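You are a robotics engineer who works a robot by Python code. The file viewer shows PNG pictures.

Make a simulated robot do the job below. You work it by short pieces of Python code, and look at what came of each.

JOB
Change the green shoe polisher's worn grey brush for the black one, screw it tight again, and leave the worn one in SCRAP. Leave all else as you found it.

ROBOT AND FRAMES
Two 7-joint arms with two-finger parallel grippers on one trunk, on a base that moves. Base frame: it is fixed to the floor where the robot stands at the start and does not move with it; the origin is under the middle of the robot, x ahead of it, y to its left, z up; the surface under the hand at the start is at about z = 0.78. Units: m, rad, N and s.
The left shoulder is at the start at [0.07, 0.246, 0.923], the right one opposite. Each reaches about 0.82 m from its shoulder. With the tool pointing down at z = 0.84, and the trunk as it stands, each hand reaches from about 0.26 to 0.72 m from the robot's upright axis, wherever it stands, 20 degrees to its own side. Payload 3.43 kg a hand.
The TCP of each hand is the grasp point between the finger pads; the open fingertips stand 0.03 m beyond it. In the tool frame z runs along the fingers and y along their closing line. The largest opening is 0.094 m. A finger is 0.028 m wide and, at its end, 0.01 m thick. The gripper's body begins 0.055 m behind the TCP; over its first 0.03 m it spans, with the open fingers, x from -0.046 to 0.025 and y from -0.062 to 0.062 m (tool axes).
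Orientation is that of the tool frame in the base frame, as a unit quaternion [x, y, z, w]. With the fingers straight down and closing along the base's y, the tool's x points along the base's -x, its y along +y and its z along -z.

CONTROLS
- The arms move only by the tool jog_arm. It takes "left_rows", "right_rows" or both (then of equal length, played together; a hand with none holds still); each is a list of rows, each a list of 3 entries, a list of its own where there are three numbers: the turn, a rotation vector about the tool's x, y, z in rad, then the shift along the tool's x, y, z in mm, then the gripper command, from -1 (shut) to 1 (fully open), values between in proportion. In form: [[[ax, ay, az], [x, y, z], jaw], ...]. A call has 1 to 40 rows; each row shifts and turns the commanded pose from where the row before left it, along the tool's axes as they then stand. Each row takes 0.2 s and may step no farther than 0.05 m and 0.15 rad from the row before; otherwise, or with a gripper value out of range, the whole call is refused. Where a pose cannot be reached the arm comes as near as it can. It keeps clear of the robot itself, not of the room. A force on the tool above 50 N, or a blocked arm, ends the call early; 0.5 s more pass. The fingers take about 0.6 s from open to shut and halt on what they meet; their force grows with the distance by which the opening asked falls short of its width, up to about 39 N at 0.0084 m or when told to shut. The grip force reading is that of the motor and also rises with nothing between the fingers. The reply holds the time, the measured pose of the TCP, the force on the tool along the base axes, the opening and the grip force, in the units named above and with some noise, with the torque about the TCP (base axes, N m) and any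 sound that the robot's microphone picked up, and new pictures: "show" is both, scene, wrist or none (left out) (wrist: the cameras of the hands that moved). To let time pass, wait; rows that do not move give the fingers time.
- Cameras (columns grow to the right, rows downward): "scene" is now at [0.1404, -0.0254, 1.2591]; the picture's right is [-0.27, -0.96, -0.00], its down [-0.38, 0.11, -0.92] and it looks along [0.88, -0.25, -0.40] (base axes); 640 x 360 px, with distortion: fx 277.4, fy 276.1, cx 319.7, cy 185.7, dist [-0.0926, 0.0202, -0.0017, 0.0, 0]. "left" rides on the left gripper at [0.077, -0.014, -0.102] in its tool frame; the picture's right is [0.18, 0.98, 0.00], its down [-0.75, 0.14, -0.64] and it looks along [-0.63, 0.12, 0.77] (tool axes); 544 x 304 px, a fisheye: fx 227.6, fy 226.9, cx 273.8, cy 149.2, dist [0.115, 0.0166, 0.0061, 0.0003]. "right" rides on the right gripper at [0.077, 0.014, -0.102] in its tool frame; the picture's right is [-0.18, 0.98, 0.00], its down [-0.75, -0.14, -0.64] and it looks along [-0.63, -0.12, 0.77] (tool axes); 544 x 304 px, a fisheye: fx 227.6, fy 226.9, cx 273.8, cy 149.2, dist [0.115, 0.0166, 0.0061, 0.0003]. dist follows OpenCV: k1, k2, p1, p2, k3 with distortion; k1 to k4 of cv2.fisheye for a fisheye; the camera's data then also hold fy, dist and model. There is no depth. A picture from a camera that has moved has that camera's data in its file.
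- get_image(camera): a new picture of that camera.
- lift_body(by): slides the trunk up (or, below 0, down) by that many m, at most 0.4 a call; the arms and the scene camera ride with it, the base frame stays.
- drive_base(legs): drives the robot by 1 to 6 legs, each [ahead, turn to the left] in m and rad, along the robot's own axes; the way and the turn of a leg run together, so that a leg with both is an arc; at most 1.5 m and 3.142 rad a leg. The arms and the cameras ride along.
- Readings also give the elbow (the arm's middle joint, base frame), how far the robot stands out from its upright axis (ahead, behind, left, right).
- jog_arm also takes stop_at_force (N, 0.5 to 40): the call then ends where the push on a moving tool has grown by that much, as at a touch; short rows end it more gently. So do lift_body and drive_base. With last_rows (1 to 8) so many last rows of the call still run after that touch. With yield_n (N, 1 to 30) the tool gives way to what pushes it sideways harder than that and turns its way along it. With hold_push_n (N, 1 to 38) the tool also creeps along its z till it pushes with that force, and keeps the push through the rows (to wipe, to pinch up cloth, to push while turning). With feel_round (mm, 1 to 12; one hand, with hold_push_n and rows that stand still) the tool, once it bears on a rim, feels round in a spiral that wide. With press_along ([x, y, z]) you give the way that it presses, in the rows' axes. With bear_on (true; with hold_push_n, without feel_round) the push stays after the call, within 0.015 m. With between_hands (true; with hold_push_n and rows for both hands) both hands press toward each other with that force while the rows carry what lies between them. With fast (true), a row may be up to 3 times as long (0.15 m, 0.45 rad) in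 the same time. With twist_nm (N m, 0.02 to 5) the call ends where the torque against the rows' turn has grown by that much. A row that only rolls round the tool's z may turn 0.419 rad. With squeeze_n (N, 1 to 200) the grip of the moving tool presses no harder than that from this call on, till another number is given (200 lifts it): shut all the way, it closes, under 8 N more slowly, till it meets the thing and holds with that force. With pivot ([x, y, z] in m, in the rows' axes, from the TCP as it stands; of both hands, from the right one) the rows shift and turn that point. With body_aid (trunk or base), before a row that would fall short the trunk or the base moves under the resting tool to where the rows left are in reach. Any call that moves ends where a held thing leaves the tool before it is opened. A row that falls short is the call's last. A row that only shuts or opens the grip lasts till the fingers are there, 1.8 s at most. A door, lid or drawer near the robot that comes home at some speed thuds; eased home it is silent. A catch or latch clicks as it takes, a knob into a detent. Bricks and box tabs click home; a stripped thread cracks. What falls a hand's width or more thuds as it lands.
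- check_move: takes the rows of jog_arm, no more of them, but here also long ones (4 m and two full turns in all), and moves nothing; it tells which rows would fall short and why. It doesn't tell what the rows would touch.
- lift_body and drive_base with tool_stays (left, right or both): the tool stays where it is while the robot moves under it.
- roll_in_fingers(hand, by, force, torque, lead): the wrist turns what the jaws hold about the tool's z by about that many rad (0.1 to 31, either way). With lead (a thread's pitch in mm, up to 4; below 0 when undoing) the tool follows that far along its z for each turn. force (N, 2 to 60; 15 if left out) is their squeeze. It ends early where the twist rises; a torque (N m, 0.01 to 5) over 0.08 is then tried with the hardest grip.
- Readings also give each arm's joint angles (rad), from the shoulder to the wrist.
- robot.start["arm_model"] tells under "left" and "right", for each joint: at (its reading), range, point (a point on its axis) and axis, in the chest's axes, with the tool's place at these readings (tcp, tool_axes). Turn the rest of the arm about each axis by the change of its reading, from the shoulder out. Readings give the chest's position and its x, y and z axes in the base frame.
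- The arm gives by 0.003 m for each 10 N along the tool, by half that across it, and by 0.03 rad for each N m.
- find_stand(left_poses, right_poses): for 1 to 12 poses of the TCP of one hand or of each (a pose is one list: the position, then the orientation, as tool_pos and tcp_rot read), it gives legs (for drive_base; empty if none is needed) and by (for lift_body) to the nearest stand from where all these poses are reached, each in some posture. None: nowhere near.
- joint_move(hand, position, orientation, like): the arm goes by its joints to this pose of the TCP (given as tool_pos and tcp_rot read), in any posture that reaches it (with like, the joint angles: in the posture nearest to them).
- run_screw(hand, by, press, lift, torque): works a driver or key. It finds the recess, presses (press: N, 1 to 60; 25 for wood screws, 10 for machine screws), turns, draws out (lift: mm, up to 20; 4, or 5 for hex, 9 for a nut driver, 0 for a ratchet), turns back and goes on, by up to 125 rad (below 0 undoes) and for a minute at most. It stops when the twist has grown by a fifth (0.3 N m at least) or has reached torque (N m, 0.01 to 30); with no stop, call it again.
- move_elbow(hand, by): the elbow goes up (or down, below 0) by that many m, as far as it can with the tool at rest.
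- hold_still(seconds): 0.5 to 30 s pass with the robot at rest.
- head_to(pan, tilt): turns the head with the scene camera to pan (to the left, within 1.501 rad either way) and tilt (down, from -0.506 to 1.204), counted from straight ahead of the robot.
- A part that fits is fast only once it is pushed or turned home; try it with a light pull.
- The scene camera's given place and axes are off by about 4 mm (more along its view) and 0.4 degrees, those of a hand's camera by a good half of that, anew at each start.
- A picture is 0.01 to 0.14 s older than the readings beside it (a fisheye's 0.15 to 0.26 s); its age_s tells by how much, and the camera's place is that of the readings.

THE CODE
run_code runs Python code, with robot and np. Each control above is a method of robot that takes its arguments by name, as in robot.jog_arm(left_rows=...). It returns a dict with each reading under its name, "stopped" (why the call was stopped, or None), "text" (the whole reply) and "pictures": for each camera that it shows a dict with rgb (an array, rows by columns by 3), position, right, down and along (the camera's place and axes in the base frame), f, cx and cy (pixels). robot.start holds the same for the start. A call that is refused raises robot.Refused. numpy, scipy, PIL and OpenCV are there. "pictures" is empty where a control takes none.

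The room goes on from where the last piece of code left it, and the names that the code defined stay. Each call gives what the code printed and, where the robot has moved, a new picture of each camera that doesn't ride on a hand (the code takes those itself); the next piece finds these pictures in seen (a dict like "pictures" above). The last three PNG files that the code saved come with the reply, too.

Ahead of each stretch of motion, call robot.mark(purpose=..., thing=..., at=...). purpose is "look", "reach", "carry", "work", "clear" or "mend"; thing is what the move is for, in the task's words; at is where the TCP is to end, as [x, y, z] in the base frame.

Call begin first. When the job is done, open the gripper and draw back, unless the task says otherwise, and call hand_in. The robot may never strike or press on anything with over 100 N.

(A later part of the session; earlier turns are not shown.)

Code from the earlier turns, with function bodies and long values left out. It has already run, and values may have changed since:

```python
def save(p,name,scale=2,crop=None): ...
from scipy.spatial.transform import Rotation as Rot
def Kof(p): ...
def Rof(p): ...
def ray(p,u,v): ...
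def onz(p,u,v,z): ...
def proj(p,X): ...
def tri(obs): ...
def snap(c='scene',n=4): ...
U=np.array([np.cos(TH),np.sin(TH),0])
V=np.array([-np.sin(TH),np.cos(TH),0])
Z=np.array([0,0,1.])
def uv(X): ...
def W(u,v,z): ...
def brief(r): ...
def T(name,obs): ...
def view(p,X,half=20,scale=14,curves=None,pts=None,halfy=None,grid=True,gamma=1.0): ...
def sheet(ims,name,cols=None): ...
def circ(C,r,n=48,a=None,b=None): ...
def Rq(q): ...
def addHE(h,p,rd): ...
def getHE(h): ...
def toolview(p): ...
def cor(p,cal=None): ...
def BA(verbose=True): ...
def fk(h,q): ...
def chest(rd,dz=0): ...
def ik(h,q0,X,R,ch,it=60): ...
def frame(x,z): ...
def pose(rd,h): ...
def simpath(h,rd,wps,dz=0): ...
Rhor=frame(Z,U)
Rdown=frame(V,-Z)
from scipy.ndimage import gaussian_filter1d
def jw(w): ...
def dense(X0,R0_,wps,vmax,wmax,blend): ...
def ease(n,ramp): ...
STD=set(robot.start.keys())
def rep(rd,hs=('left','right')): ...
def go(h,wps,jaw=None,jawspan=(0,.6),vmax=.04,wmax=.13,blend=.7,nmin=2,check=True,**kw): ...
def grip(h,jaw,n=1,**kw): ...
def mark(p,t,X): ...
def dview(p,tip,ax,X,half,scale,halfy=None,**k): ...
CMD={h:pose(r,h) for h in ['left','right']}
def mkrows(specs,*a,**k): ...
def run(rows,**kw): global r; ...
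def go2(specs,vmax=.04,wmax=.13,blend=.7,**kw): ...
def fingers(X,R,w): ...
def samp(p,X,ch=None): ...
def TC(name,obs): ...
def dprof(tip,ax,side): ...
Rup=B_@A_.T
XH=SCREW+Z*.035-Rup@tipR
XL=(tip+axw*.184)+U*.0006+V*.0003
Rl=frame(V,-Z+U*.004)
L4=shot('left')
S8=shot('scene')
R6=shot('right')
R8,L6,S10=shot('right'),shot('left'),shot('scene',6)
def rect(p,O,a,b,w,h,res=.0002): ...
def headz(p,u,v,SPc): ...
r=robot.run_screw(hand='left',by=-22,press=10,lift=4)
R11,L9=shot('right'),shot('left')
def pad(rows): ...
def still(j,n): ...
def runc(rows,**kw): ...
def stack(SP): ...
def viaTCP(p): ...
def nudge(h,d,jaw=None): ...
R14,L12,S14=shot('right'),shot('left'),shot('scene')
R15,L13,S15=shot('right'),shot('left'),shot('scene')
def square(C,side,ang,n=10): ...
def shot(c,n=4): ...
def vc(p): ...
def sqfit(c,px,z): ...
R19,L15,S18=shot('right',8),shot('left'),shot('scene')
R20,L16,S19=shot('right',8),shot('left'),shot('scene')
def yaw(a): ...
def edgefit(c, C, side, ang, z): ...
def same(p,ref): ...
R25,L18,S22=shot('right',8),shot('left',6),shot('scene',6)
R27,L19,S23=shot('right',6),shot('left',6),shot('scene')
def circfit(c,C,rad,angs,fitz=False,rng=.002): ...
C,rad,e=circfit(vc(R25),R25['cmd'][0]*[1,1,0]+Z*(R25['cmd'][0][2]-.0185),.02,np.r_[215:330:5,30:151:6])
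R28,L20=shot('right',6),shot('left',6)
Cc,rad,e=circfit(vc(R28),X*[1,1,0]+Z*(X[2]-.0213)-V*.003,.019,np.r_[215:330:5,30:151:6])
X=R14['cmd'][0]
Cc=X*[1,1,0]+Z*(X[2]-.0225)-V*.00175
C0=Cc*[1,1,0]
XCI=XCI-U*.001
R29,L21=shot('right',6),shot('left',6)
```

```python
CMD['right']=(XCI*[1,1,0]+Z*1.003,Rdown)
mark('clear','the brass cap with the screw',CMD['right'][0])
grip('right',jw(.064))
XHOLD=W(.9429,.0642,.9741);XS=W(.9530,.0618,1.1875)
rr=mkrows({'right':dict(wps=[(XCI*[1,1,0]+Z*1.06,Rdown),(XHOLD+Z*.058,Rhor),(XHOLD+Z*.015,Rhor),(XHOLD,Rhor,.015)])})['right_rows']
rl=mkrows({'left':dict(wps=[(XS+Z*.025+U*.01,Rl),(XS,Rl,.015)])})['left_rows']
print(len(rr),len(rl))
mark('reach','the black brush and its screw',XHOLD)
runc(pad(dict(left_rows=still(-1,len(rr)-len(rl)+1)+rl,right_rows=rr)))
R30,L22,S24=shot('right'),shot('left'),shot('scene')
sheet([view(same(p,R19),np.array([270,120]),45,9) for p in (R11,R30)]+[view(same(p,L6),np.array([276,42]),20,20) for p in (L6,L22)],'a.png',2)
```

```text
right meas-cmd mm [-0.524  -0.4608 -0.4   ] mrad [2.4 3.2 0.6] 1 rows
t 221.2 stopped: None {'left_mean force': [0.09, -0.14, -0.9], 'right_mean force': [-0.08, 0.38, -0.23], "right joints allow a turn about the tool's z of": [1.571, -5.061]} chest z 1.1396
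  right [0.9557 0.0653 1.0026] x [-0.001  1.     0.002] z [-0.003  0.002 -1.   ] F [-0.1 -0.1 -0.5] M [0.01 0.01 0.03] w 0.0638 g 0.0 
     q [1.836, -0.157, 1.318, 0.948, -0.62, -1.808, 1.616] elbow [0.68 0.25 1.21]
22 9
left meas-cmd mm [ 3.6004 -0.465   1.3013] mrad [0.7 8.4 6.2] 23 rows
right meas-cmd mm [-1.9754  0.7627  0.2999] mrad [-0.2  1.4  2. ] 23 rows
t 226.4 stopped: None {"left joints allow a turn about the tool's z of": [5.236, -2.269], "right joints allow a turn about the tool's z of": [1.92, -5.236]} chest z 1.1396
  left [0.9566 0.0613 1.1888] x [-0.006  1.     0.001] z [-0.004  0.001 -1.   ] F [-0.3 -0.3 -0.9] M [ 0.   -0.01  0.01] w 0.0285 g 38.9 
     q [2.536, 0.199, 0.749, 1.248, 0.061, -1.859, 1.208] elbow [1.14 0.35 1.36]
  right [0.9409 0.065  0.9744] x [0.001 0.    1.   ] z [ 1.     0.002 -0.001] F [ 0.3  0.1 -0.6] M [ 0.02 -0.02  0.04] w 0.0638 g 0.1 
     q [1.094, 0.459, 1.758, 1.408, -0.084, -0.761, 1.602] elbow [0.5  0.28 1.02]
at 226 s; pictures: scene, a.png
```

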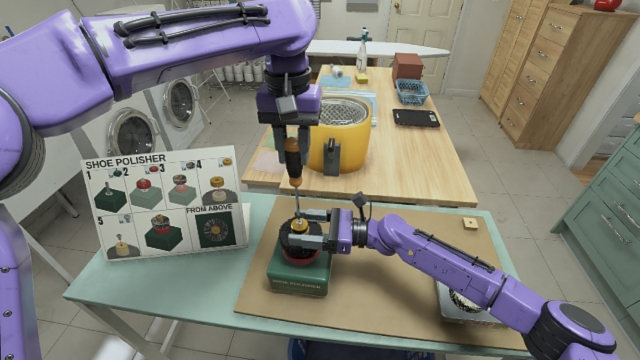

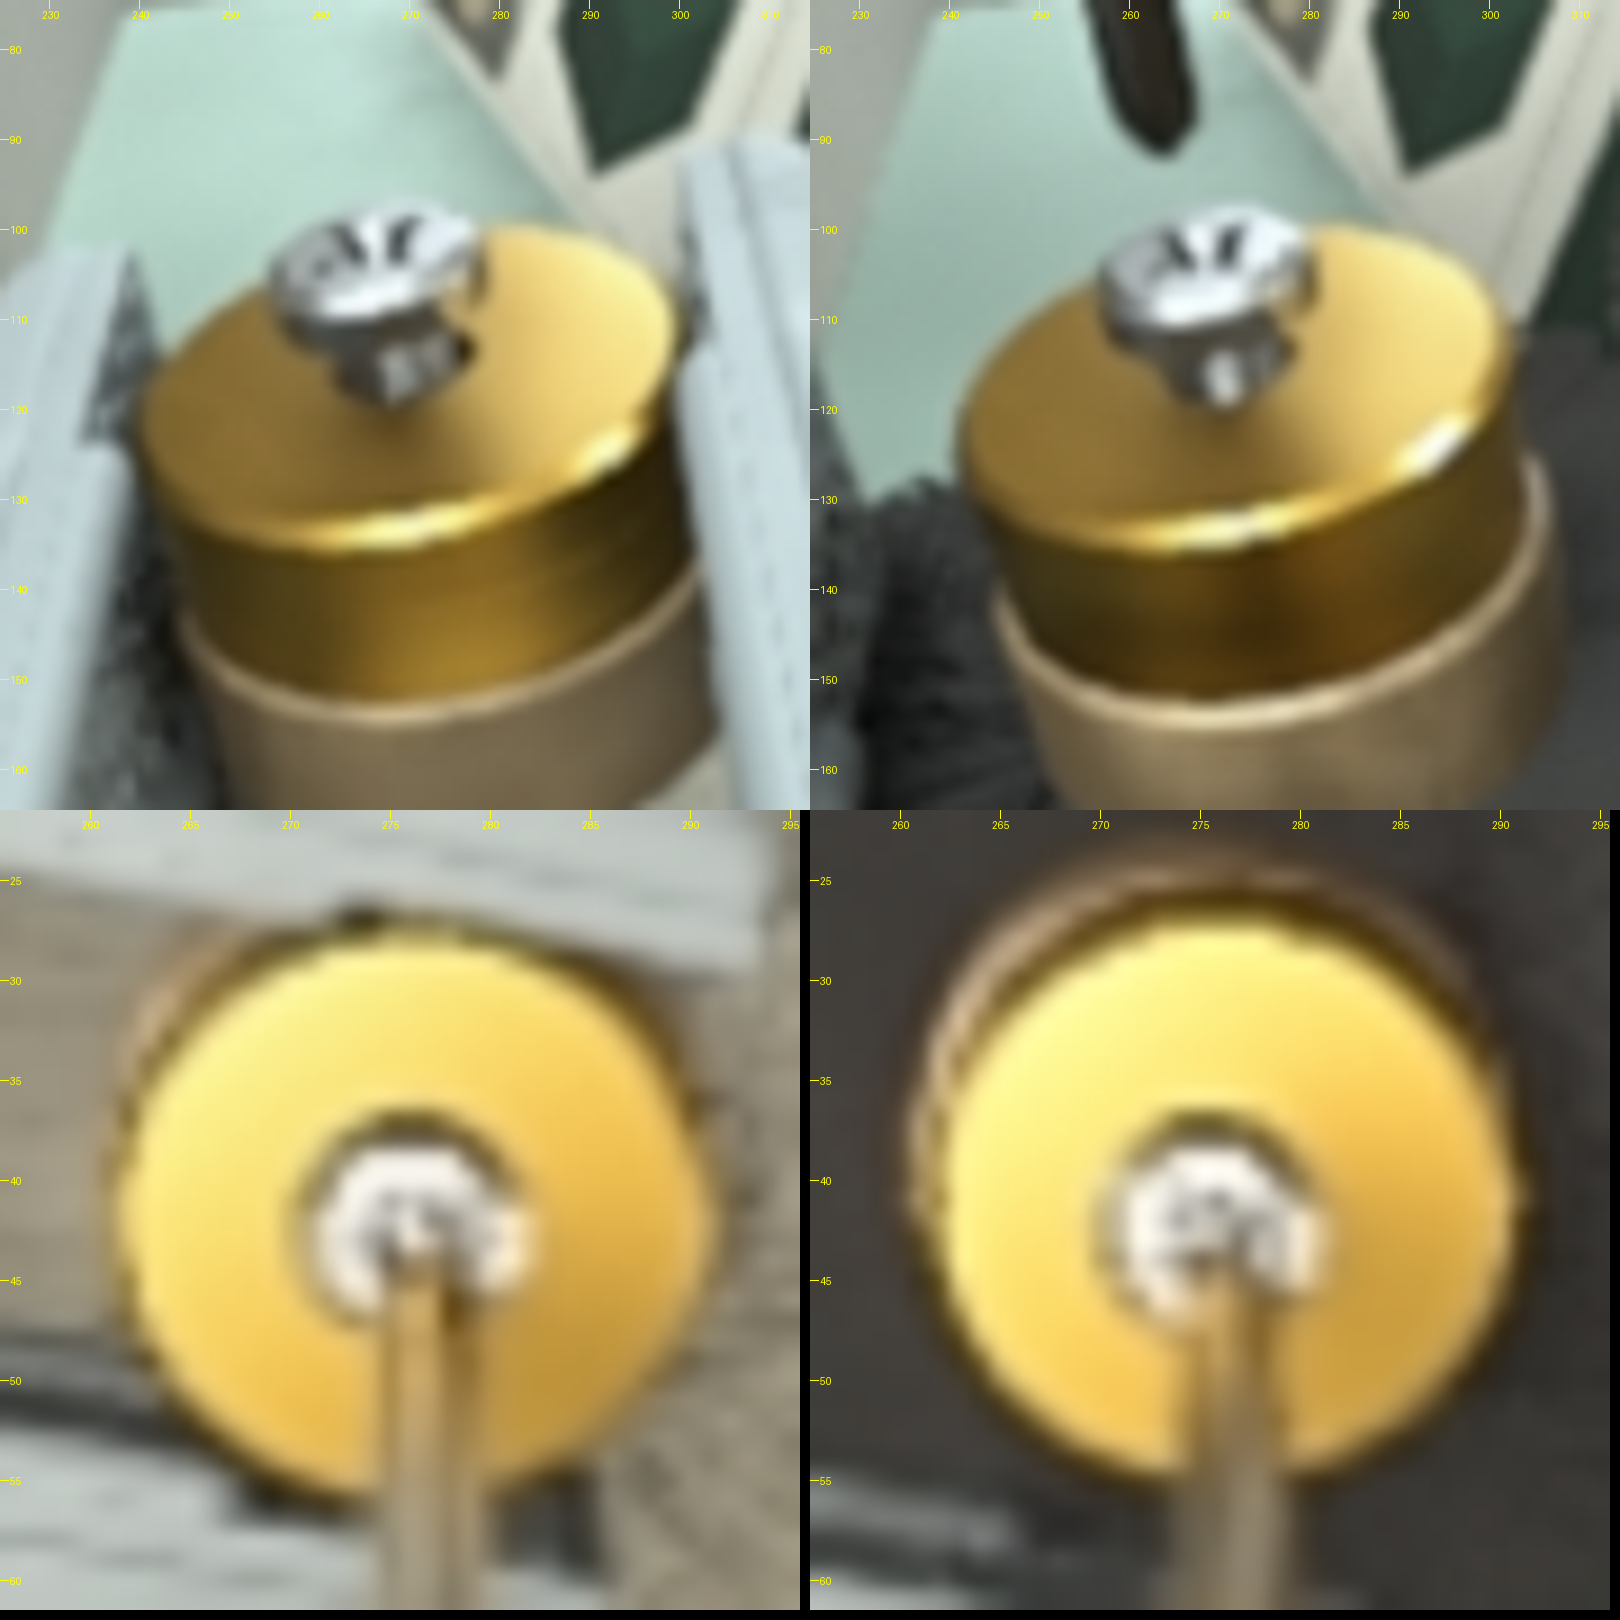

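```python
run({'left_rows':[nudge('left',W(-.0007,-.0008,-.0015)),[[0,0,0],[0,0,0],-1]],'right_rows':[nudge('right',-V*.0005),[[0,0,0],[0,0,0],-1]]})
R31,L23=shot('right'),shot('left')
assert abs(r['right_gripper_width']-.039)<.002
mark('work','the screw of the shoe polisher',pose(r,'left')[0]-Z*.008)
r=robot.run_screw(hand='left',by=45,press=10,lift=4)
rep(r)
R32,L24=shot('right'),shot('left')
sheet([view(same(p,R19),np.array([270,110]),40,10) for p in (R31,R32)]+[view(same(p,L6),np.array([276,42]),20,20) for p in (L23,L24)],'a.png',2)
```

```text
left meas-cmd mm [ 3.2131 -0.2107 -0.3989] mrad [0.7 8.4 6.2] 2 rows
right meas-cmd mm [-0.3266 -0.0067 -1.6001] mrad [-0.   0.   4.6] 2 rows
t 227.7 stopped: None {"left joints allow a turn about the tool's z of": [5.236, -2.269], "right joints allow a turn about the tool's z of": [1.92, -5.236]} chest z 1.1395
  left [0.9555 0.0608 1.1856] x [-0.006  1.     0.001] z [-0.004  0.001 -1.   ] F [-0.2  0.3 -0.1] M [-0.02 -0.01 -0.03] w 0.0285 g 39.1 
     q [2.534, 0.197, 0.747, 1.248, 0.058, -1.852, 1.204] elbow [1.13 0.34 1.36]
  right [0.9426 0.0637 0.9725] x [0. 0. 1.] z [1.    0.005 0.   ] F [ 0.2 -0.  -0.6] M [0.02 0.02 0.01] w 0.0394 g 16.6 
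     q [1.094, 0.457, 1.758, 1.401, -0.082, -0.766, 1.602] elbow [0.5  0.28 1.02]
t 277.6 stopped: None {'turned': 12.514} chest z 1.1402
  left [0.9544 0.0627 1.1803] x [-0.965 -0.263 -0.024] z [ 0.023  0.007 -1.   ] F [ 0.1 -0.5 -0.3] M [ 0.02  0.05 -0.01] w 0.0285 g 38.9 
     q [2.199, 0.377, 1.311, 1.253, -0.248, -2.203, -2.817] elbow [1.18 0.3  1.29]
  right [0.9426 0.0636 0.9726] x [0. 0. 1.] z [1.    0.002 0.   ] F [ 0.3 -0.2  0.2] M [0.01 0.01 0.02] w 0.0391 g 22.4 
     q [1.096, 0.457, 1.758, 1.403, -0.08, -0.766, 1.604] elbow [0.5  0.28 1.02]
at 278 s; pictures: scene, a.png
```

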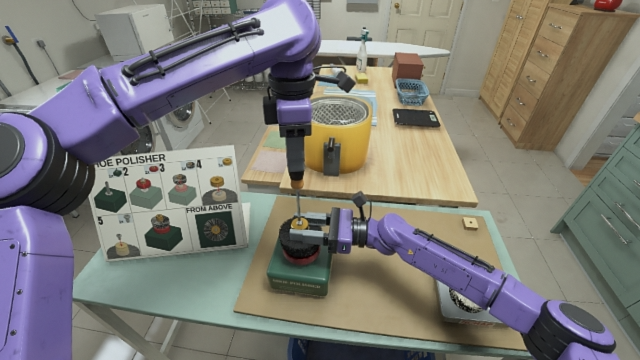

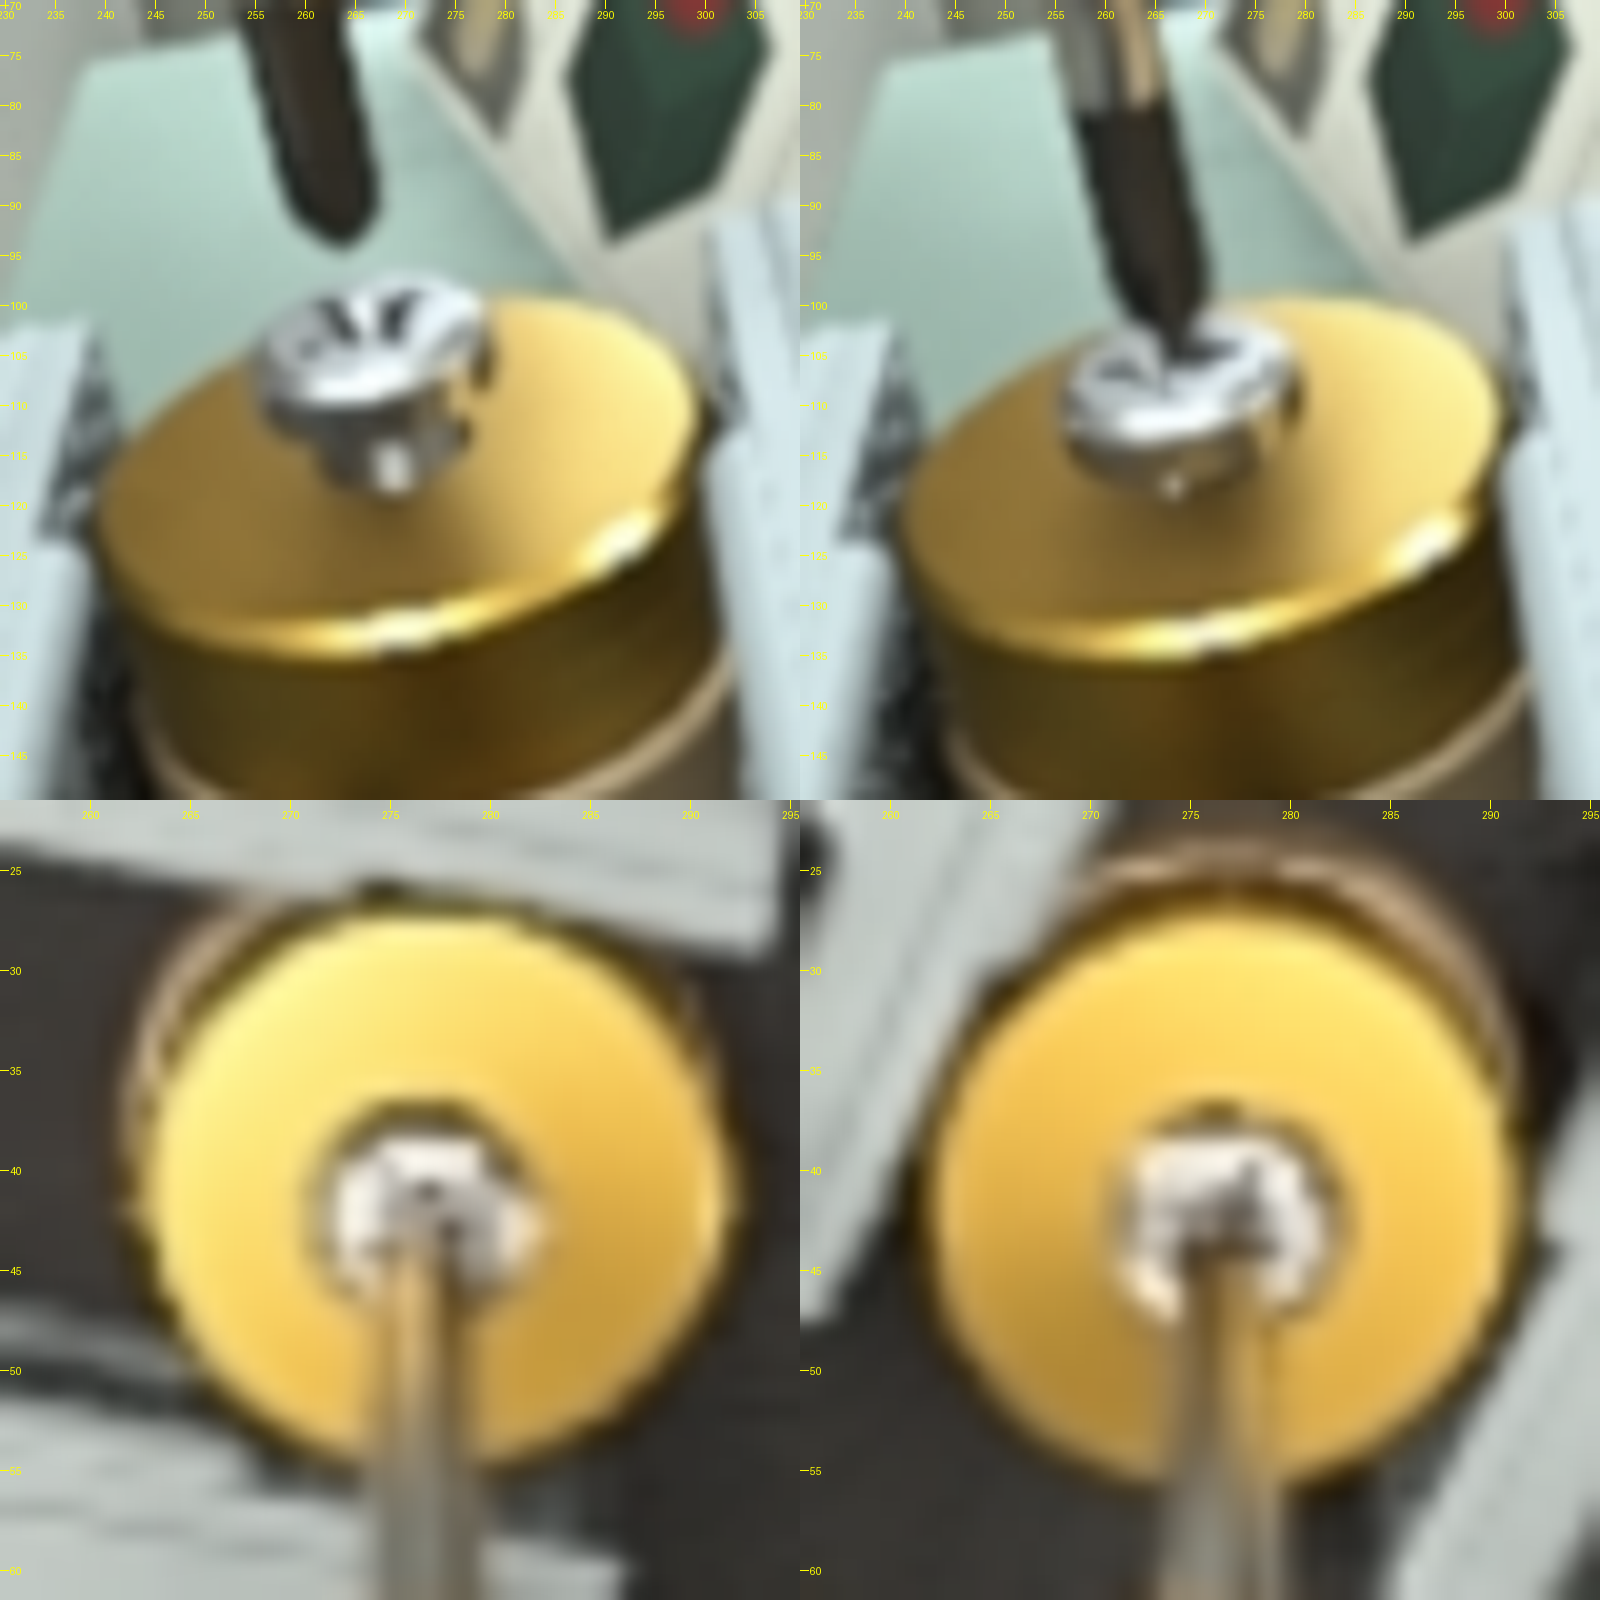

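```python
r=robot.run_screw(hand='left',by=25,press=14,lift=4)
rep(r)
R33,L25=shot('right',8),shot('left')
sheet([view(same(p,R19),np.array([270,115]),36,12) for p in (R8,R33)],'a.png',2)
```

```text
t 323.9 stopped: the twist has grown {'turned': 13.142} chest z 1.139
  left [0.9526 0.0633 1.1745] x [ 0.992  0.127 -0.008] z [-0.007 -0.004 -1.   ] F [ 0.3  0.9 -0.1] M [ 0.11  0.02 -0.02] w 0.0285 g 39.1 
     q [2.691, -0.051, 0.365, 1.293, 0.403, -1.684, -0.557] elbow [1.07 0.38 1.39]
  right [0.942  0.0643 0.9731] x [ 0.002 -0.003  1.   ] z [ 1.     0.002 -0.002] F [-0.9  3.4  0.8] M [ 0.02  0.01 -0.02] w 0.0391 g 22.8 
     q [1.096, 0.457, 1.756, 1.403, -0.082, -0.763, 1.602] elbow [0.5  0.28 1.02]
at 324 s; pictures: scene, a.png
```

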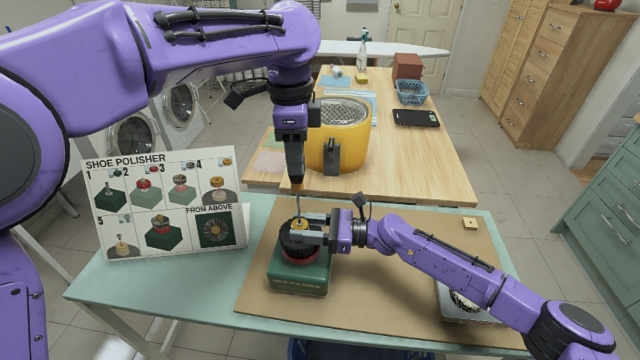

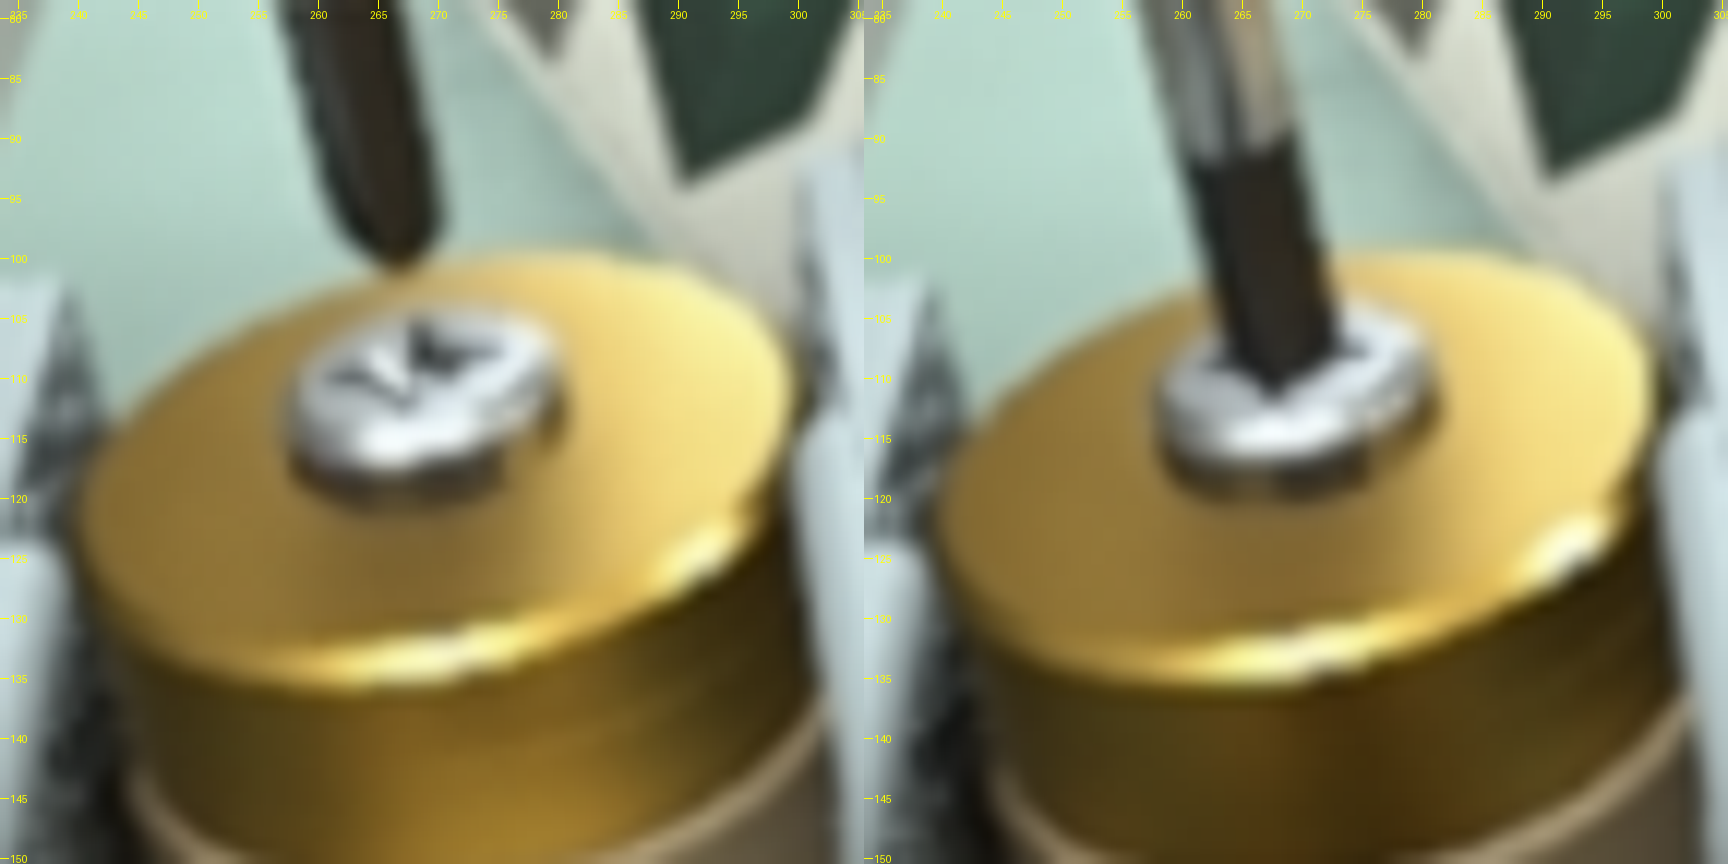

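```python
X0_,R0_=pose(r,'left');CMD['left']=(X0_,R0_)
run({'left_rows':still(-1,5)+[[[0,0,.025],[0,0,0],-1]]*20},hold_push_n=20,twist_nm=0.6,pivot=[0.002,0.0006,0.189])
rep(r,['right'])
print('turned',Rot.from_matrix(R0_.T@pose(r,'left')[1]).as_rotvec())
R34,L26=shot('right',8),shot('left')
sheet([view(same(p,R19),np.array([270,115]),36,12) for p in (R33,R34)],'a.png',2)
```

```text
left meas-cmd mm [ 0.8942  1.8467 -0.9   ] mrad [ 2.  -1.3 21.2] 25 rows
t 329.8 stopped: None {"left joints allow a turn about the tool's z of": [3.316, -2.094]} chest z 1.1393
  left [0.9535 0.0652 1.1736] x [ 0.939 -0.344 -0.005] z [-0.006 -0.002 -1.   ] F [-0.3  1.9 18.4] M [ 0.24 -0.06  0.42] w 0.0285 g 39.6 
     q [2.653, 0.033, 0.475, 1.292, 0.281, -1.705, -0.951] elbow [1.1  0.37 1.38]
t 329.8 stopped: None {"left joints allow a turn about the tool's z of": [3.316, -2.094]} chest z 1.1393
  right [0.942  0.0645 0.9731] x [ 0.003 -0.001  1.   ] z [ 1.    -0.002 -0.003] F [ 0.6 -2.4  0.2] M [-0.02  0.08 -0.17] w 0.0391 g 22.3 
     q [1.093, 0.457, 1.756, 1.405, -0.084, -0.756, 1.6] elbow [0.5  0.28 1.02]
turned [0.002  0.0012 0.4788]
at 330 s; pictures: scene, a.png
```

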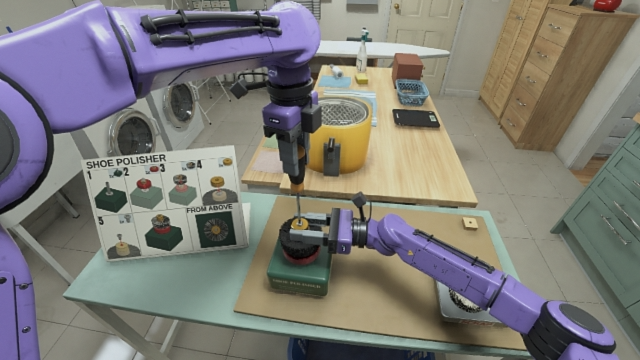

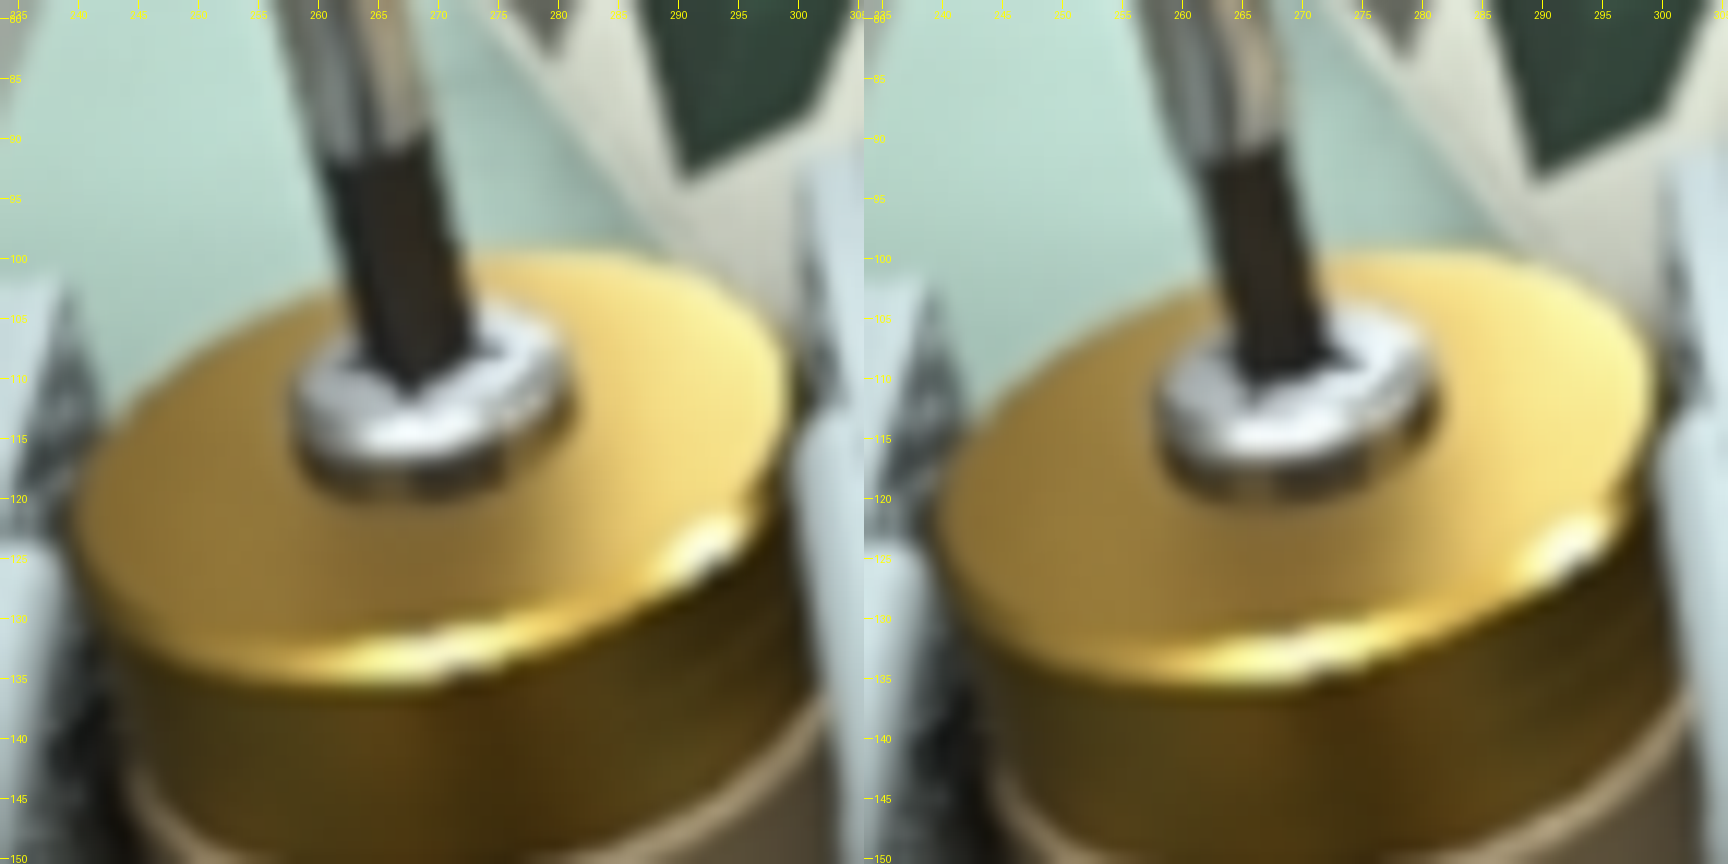

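```python
M=[]
for i in range(3):
    r=robot.hold_still(seconds=0.5);M.append(np.r_[r['left_wrist_torque'],r['left_mean force'],r['right_wrist_torque']])
print(np.array(M));print({k:v for k,v in r.items() if k not in STD})
sheet([view(same(p,L6),np.array([276,100]),50,6,halfy=80) for p in (L6,L25,L26)],'a.png')
```

```text
[[ 0.26 -0.1   0.4   0.4   1.54 18.54  0.1   0.02 -0.23]
 [ 0.23 -0.09  0.36  0.31  1.41 18.77  0.1   0.05 -0.2 ]
 [ 0.26 -0.1   0.34  0.74  1.25 18.49  0.06  0.02 -0.21]]
{'left_mean force': [0.74, 1.25, 18.49], 'right_mean force': [-0.6, -1.38, 0.12]}
at 331 s; pictures: scene, a.png
```

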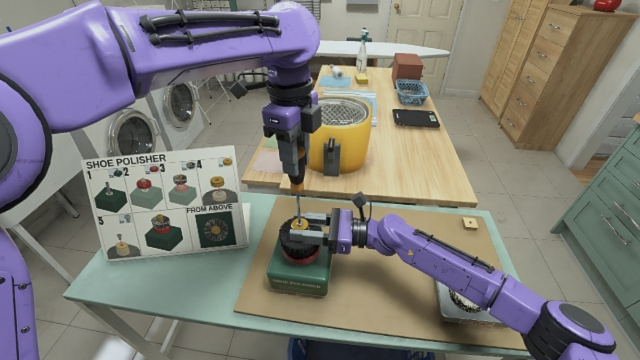

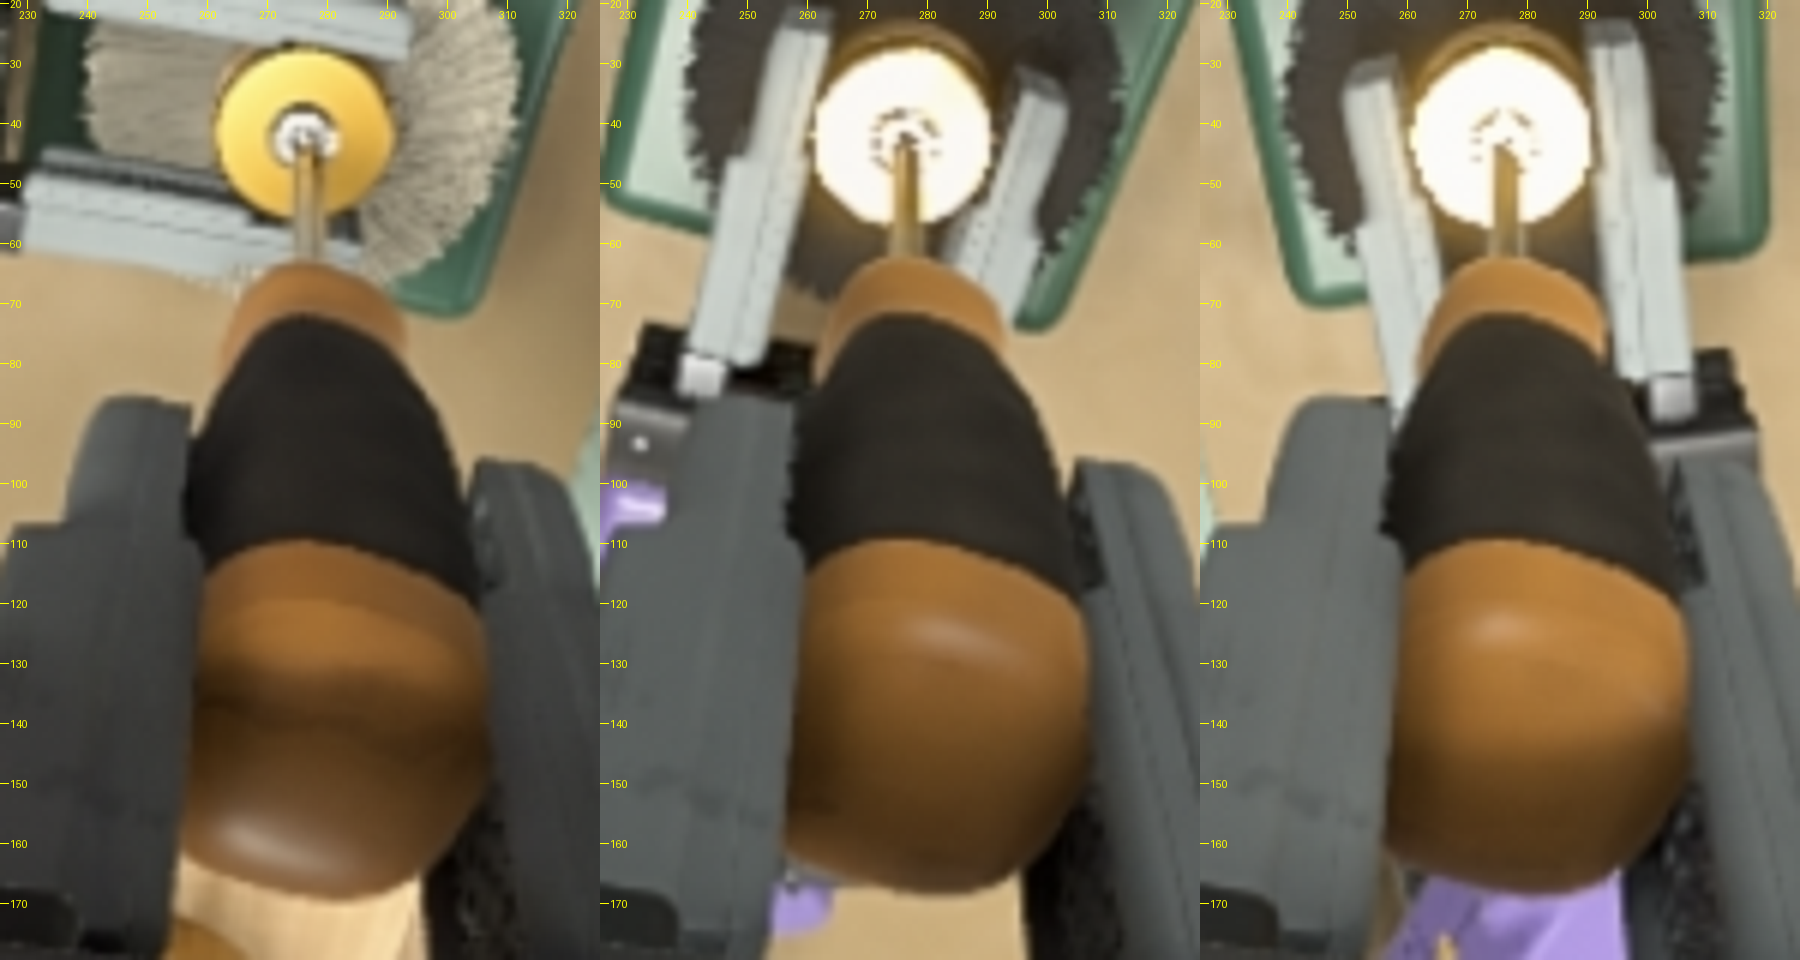

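```python
X0_,R0_=pose(r,'left');CMD['left']=(X0_,R0_)
run({'left_rows':[[[0,0,.025],[0,0,0],-1]]*16},hold_push_n=24,twist_nm=0.35,pivot=[0.002,0.0006,0.189])
rep(r,['right'])
print('turned',Rot.from_matrix(R0_.T@pose(r,'left')[1]).as_rotvec())
R35,L27=shot('right',8),shot('left')
sheet([view(same(p,R19),np.array([270,115]),36,12) for p in (R34,R35)],'a.png',2)
```

```text
left meas-cmd mm [-1.1849  0.7849 -0.5   ] mrad [3.7 2.1 3.8] 16 rows
t 335.1 stopped: None {"left joints allow a turn about the tool's z of": [2.793, -2.443]} chest z 1.1393
  left [0.9525 0.066  1.1731] x [ 0.731 -0.683 -0.006] z [-0.008 -0.    -1.   ] F [-0.6  1.9 22.3] M [ 0.34 -0.09  0.61] w 0.0285 g 38.7 
     q [2.616, 0.101, 0.567, 1.297, 0.185, -1.728, -1.274] elbow [1.11 0.36 1.38]
t 335.1 stopped: None {"left joints allow a turn about the tool's z of": [2.793, -2.443]} chest z 1.1393
  right [0.942  0.0645 0.9731] x [0. 0. 1.] z [ 1.    -0.004  0.   ] F [ 0.  -2.7 -1.2] M [ 0.03  0.06 -0.33] w 0.0391 g 22.8 
     q [1.093, 0.459, 1.756, 1.405, -0.086, -0.752, 1.599] elbow [0.5  0.29 1.02]
turned [ 0.002  -0.0038  0.3962]
at 335 s; pictures: scene, a.png
```

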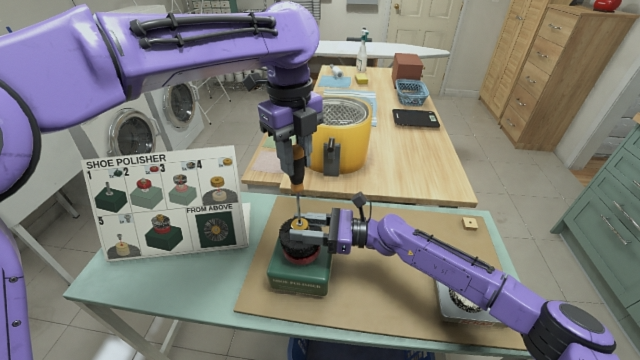

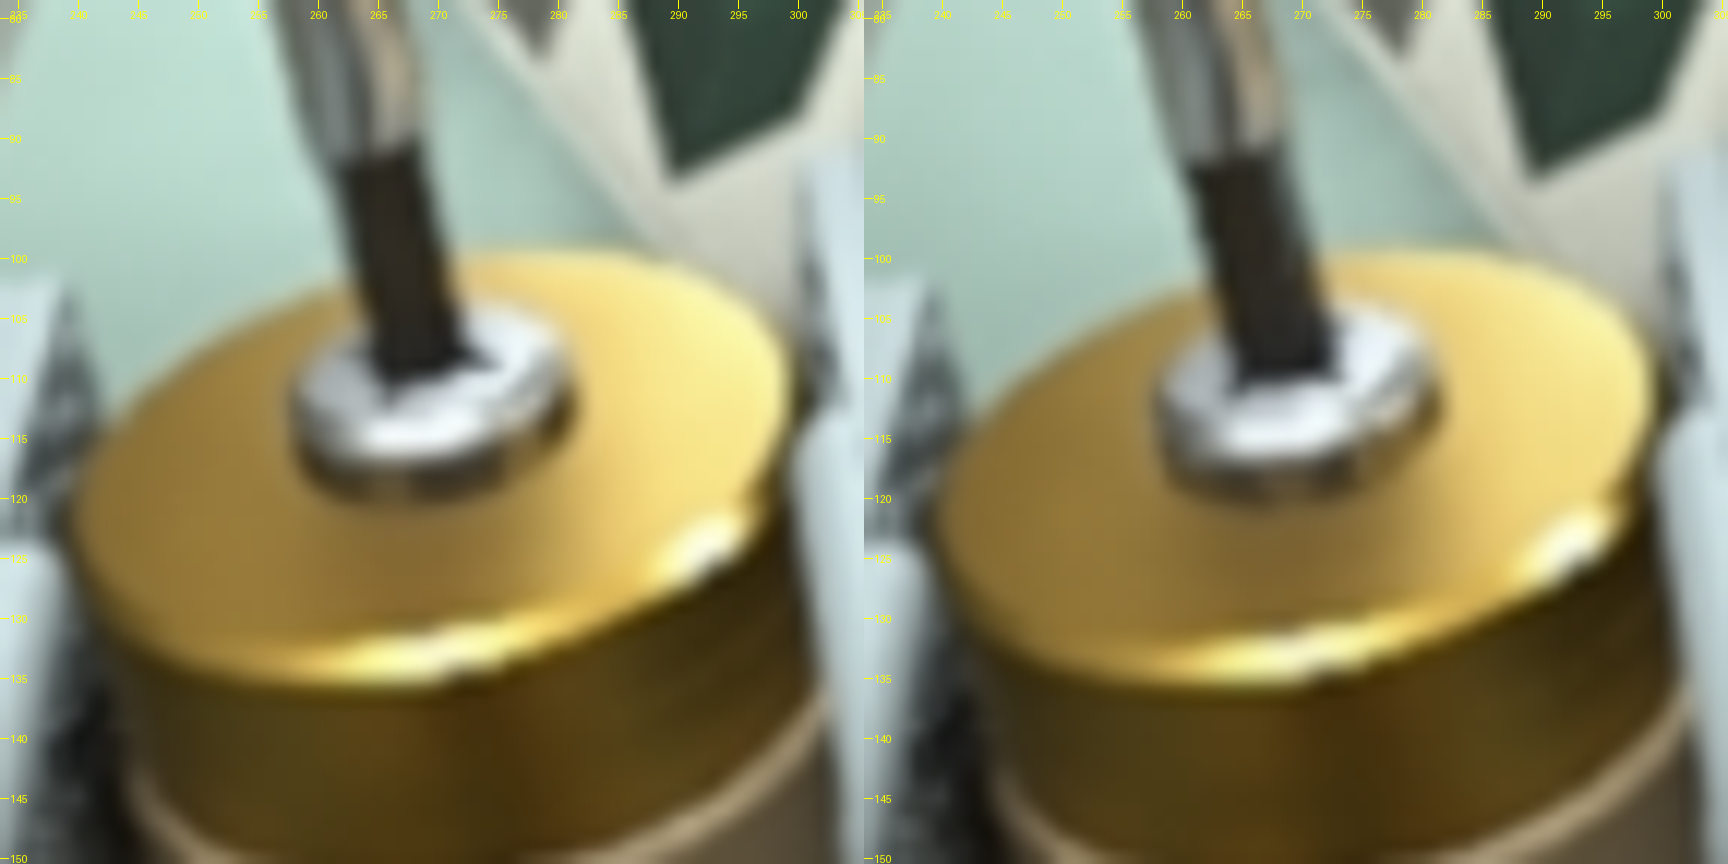

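```python
XLH=XL+V*.001-U*.0003-Z*.0005
mark('clear','the screwdriver',XLH)
run({'left_rows':[[[0,0,-.05],[0,0,-4],-1],[[0,0,-.02],[0,0,-7],-1],[[0,0,0],[0,0,-8],-1],[[0,0,0],[0,0,-5],-1]]})
CMD['left']=pose(r,'left')
assert abs(r['left_ft_force'][2])<3 and not r['stopped']
mark('reach','the screwdriver',XH)
rl=mkrows({'left':dict(wps=[(XLH,Rl)])},wmax=.145)['left_rows']
rr=mkrows({'right':dict(wps=[(XH-Z*.02,Rup),(XH-Z*.001,Rup,.008)],jaw=jw(.066),jawspan=(-1,0))},vmax=.016)['right_rows']
print(len(rl),len(rr))
runc(pad(dict(left_rows=rl,right_rows=still(jw(.066),max(2,len(rl)-len(rr)))+rr)))
R36,L28,S25=shot('right'),shot('left'),shot('scene')
sheet([view(same(p,R19),np.array([272,110]),100,4,halfy=90) for p in (R6,R36)]+[view(same(p,S8),np.array([300,160]),50,8,halfy=45) for p in (S8,S25)],'a.png',2)
sheet([view(same(p,L6),np.array([272,95]),80,5) for p in (L4,L28)],'b.png')
```

```text
left meas-cmd mm [  0.8166   0.1007 -10.2992] mrad [ -4.7  -1.2 -19.9] 4 rows
t 336.5 stopped: None {"left joints allow a turn about the tool's z of": [2.967, -2.443]} chest z 1.1402
  left [0.9535 0.0661 1.1868] x [ 0.764 -0.645 -0.002] z [-0.007 -0.005 -1.   ] F [-0.2  0.6 -0.6] M [ 0.02 -0.    0.  ] w 0.0285 g 38.6 
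     q [2.634, 0.091, 0.56, 1.271, 0.218, -1.766, -1.22] elbow [1.11 0.36 1.38]
18 15
left meas-cmd mm [ 0.8589 -0.9724 -0.7382] mrad [-4.  2. -1.] 18 rows
right meas-cmd mm [ 0.7272  0.0263 -1.294 ] mrad [-2.  -2.1 -0.9] 18 rows
t 340.6 stopped: None {"left joints allow a turn about the tool's z of": [5.236, -0.873], "right joints allow a turn about the tool's z of": [1.571, -5.585]} chest z 1.1382
  left [0.9539 0.0617 1.2046] x [ 0.001  1.    -0.004] z [ 0.002 -0.004 -1.   ] F [-0.3 -0.9 -0.6] M [-0.03  0.02  0.02] w 0.0285 g 39.2 
     q [2.728, -0.194, 0.185, 1.189, 0.668, -1.822, 0.819] elbow [1.04 0.39 1.39]
  right [0.9386 0.0636 1.1593] x [0.051 0.002 0.999] z [ 0.999 -0.001 -0.051] F [-0.4 -0.1 -0.4] M [ 0.01  0.01 -0.04] w 0.066 g 0.1 
     q [1.562, 0.543, 1.665, 1.559, -0.073, -0.667, 1.988] elbow [0.48 0.27 1.14]
at 341 s; pictures: scene, a.png, b.png
```

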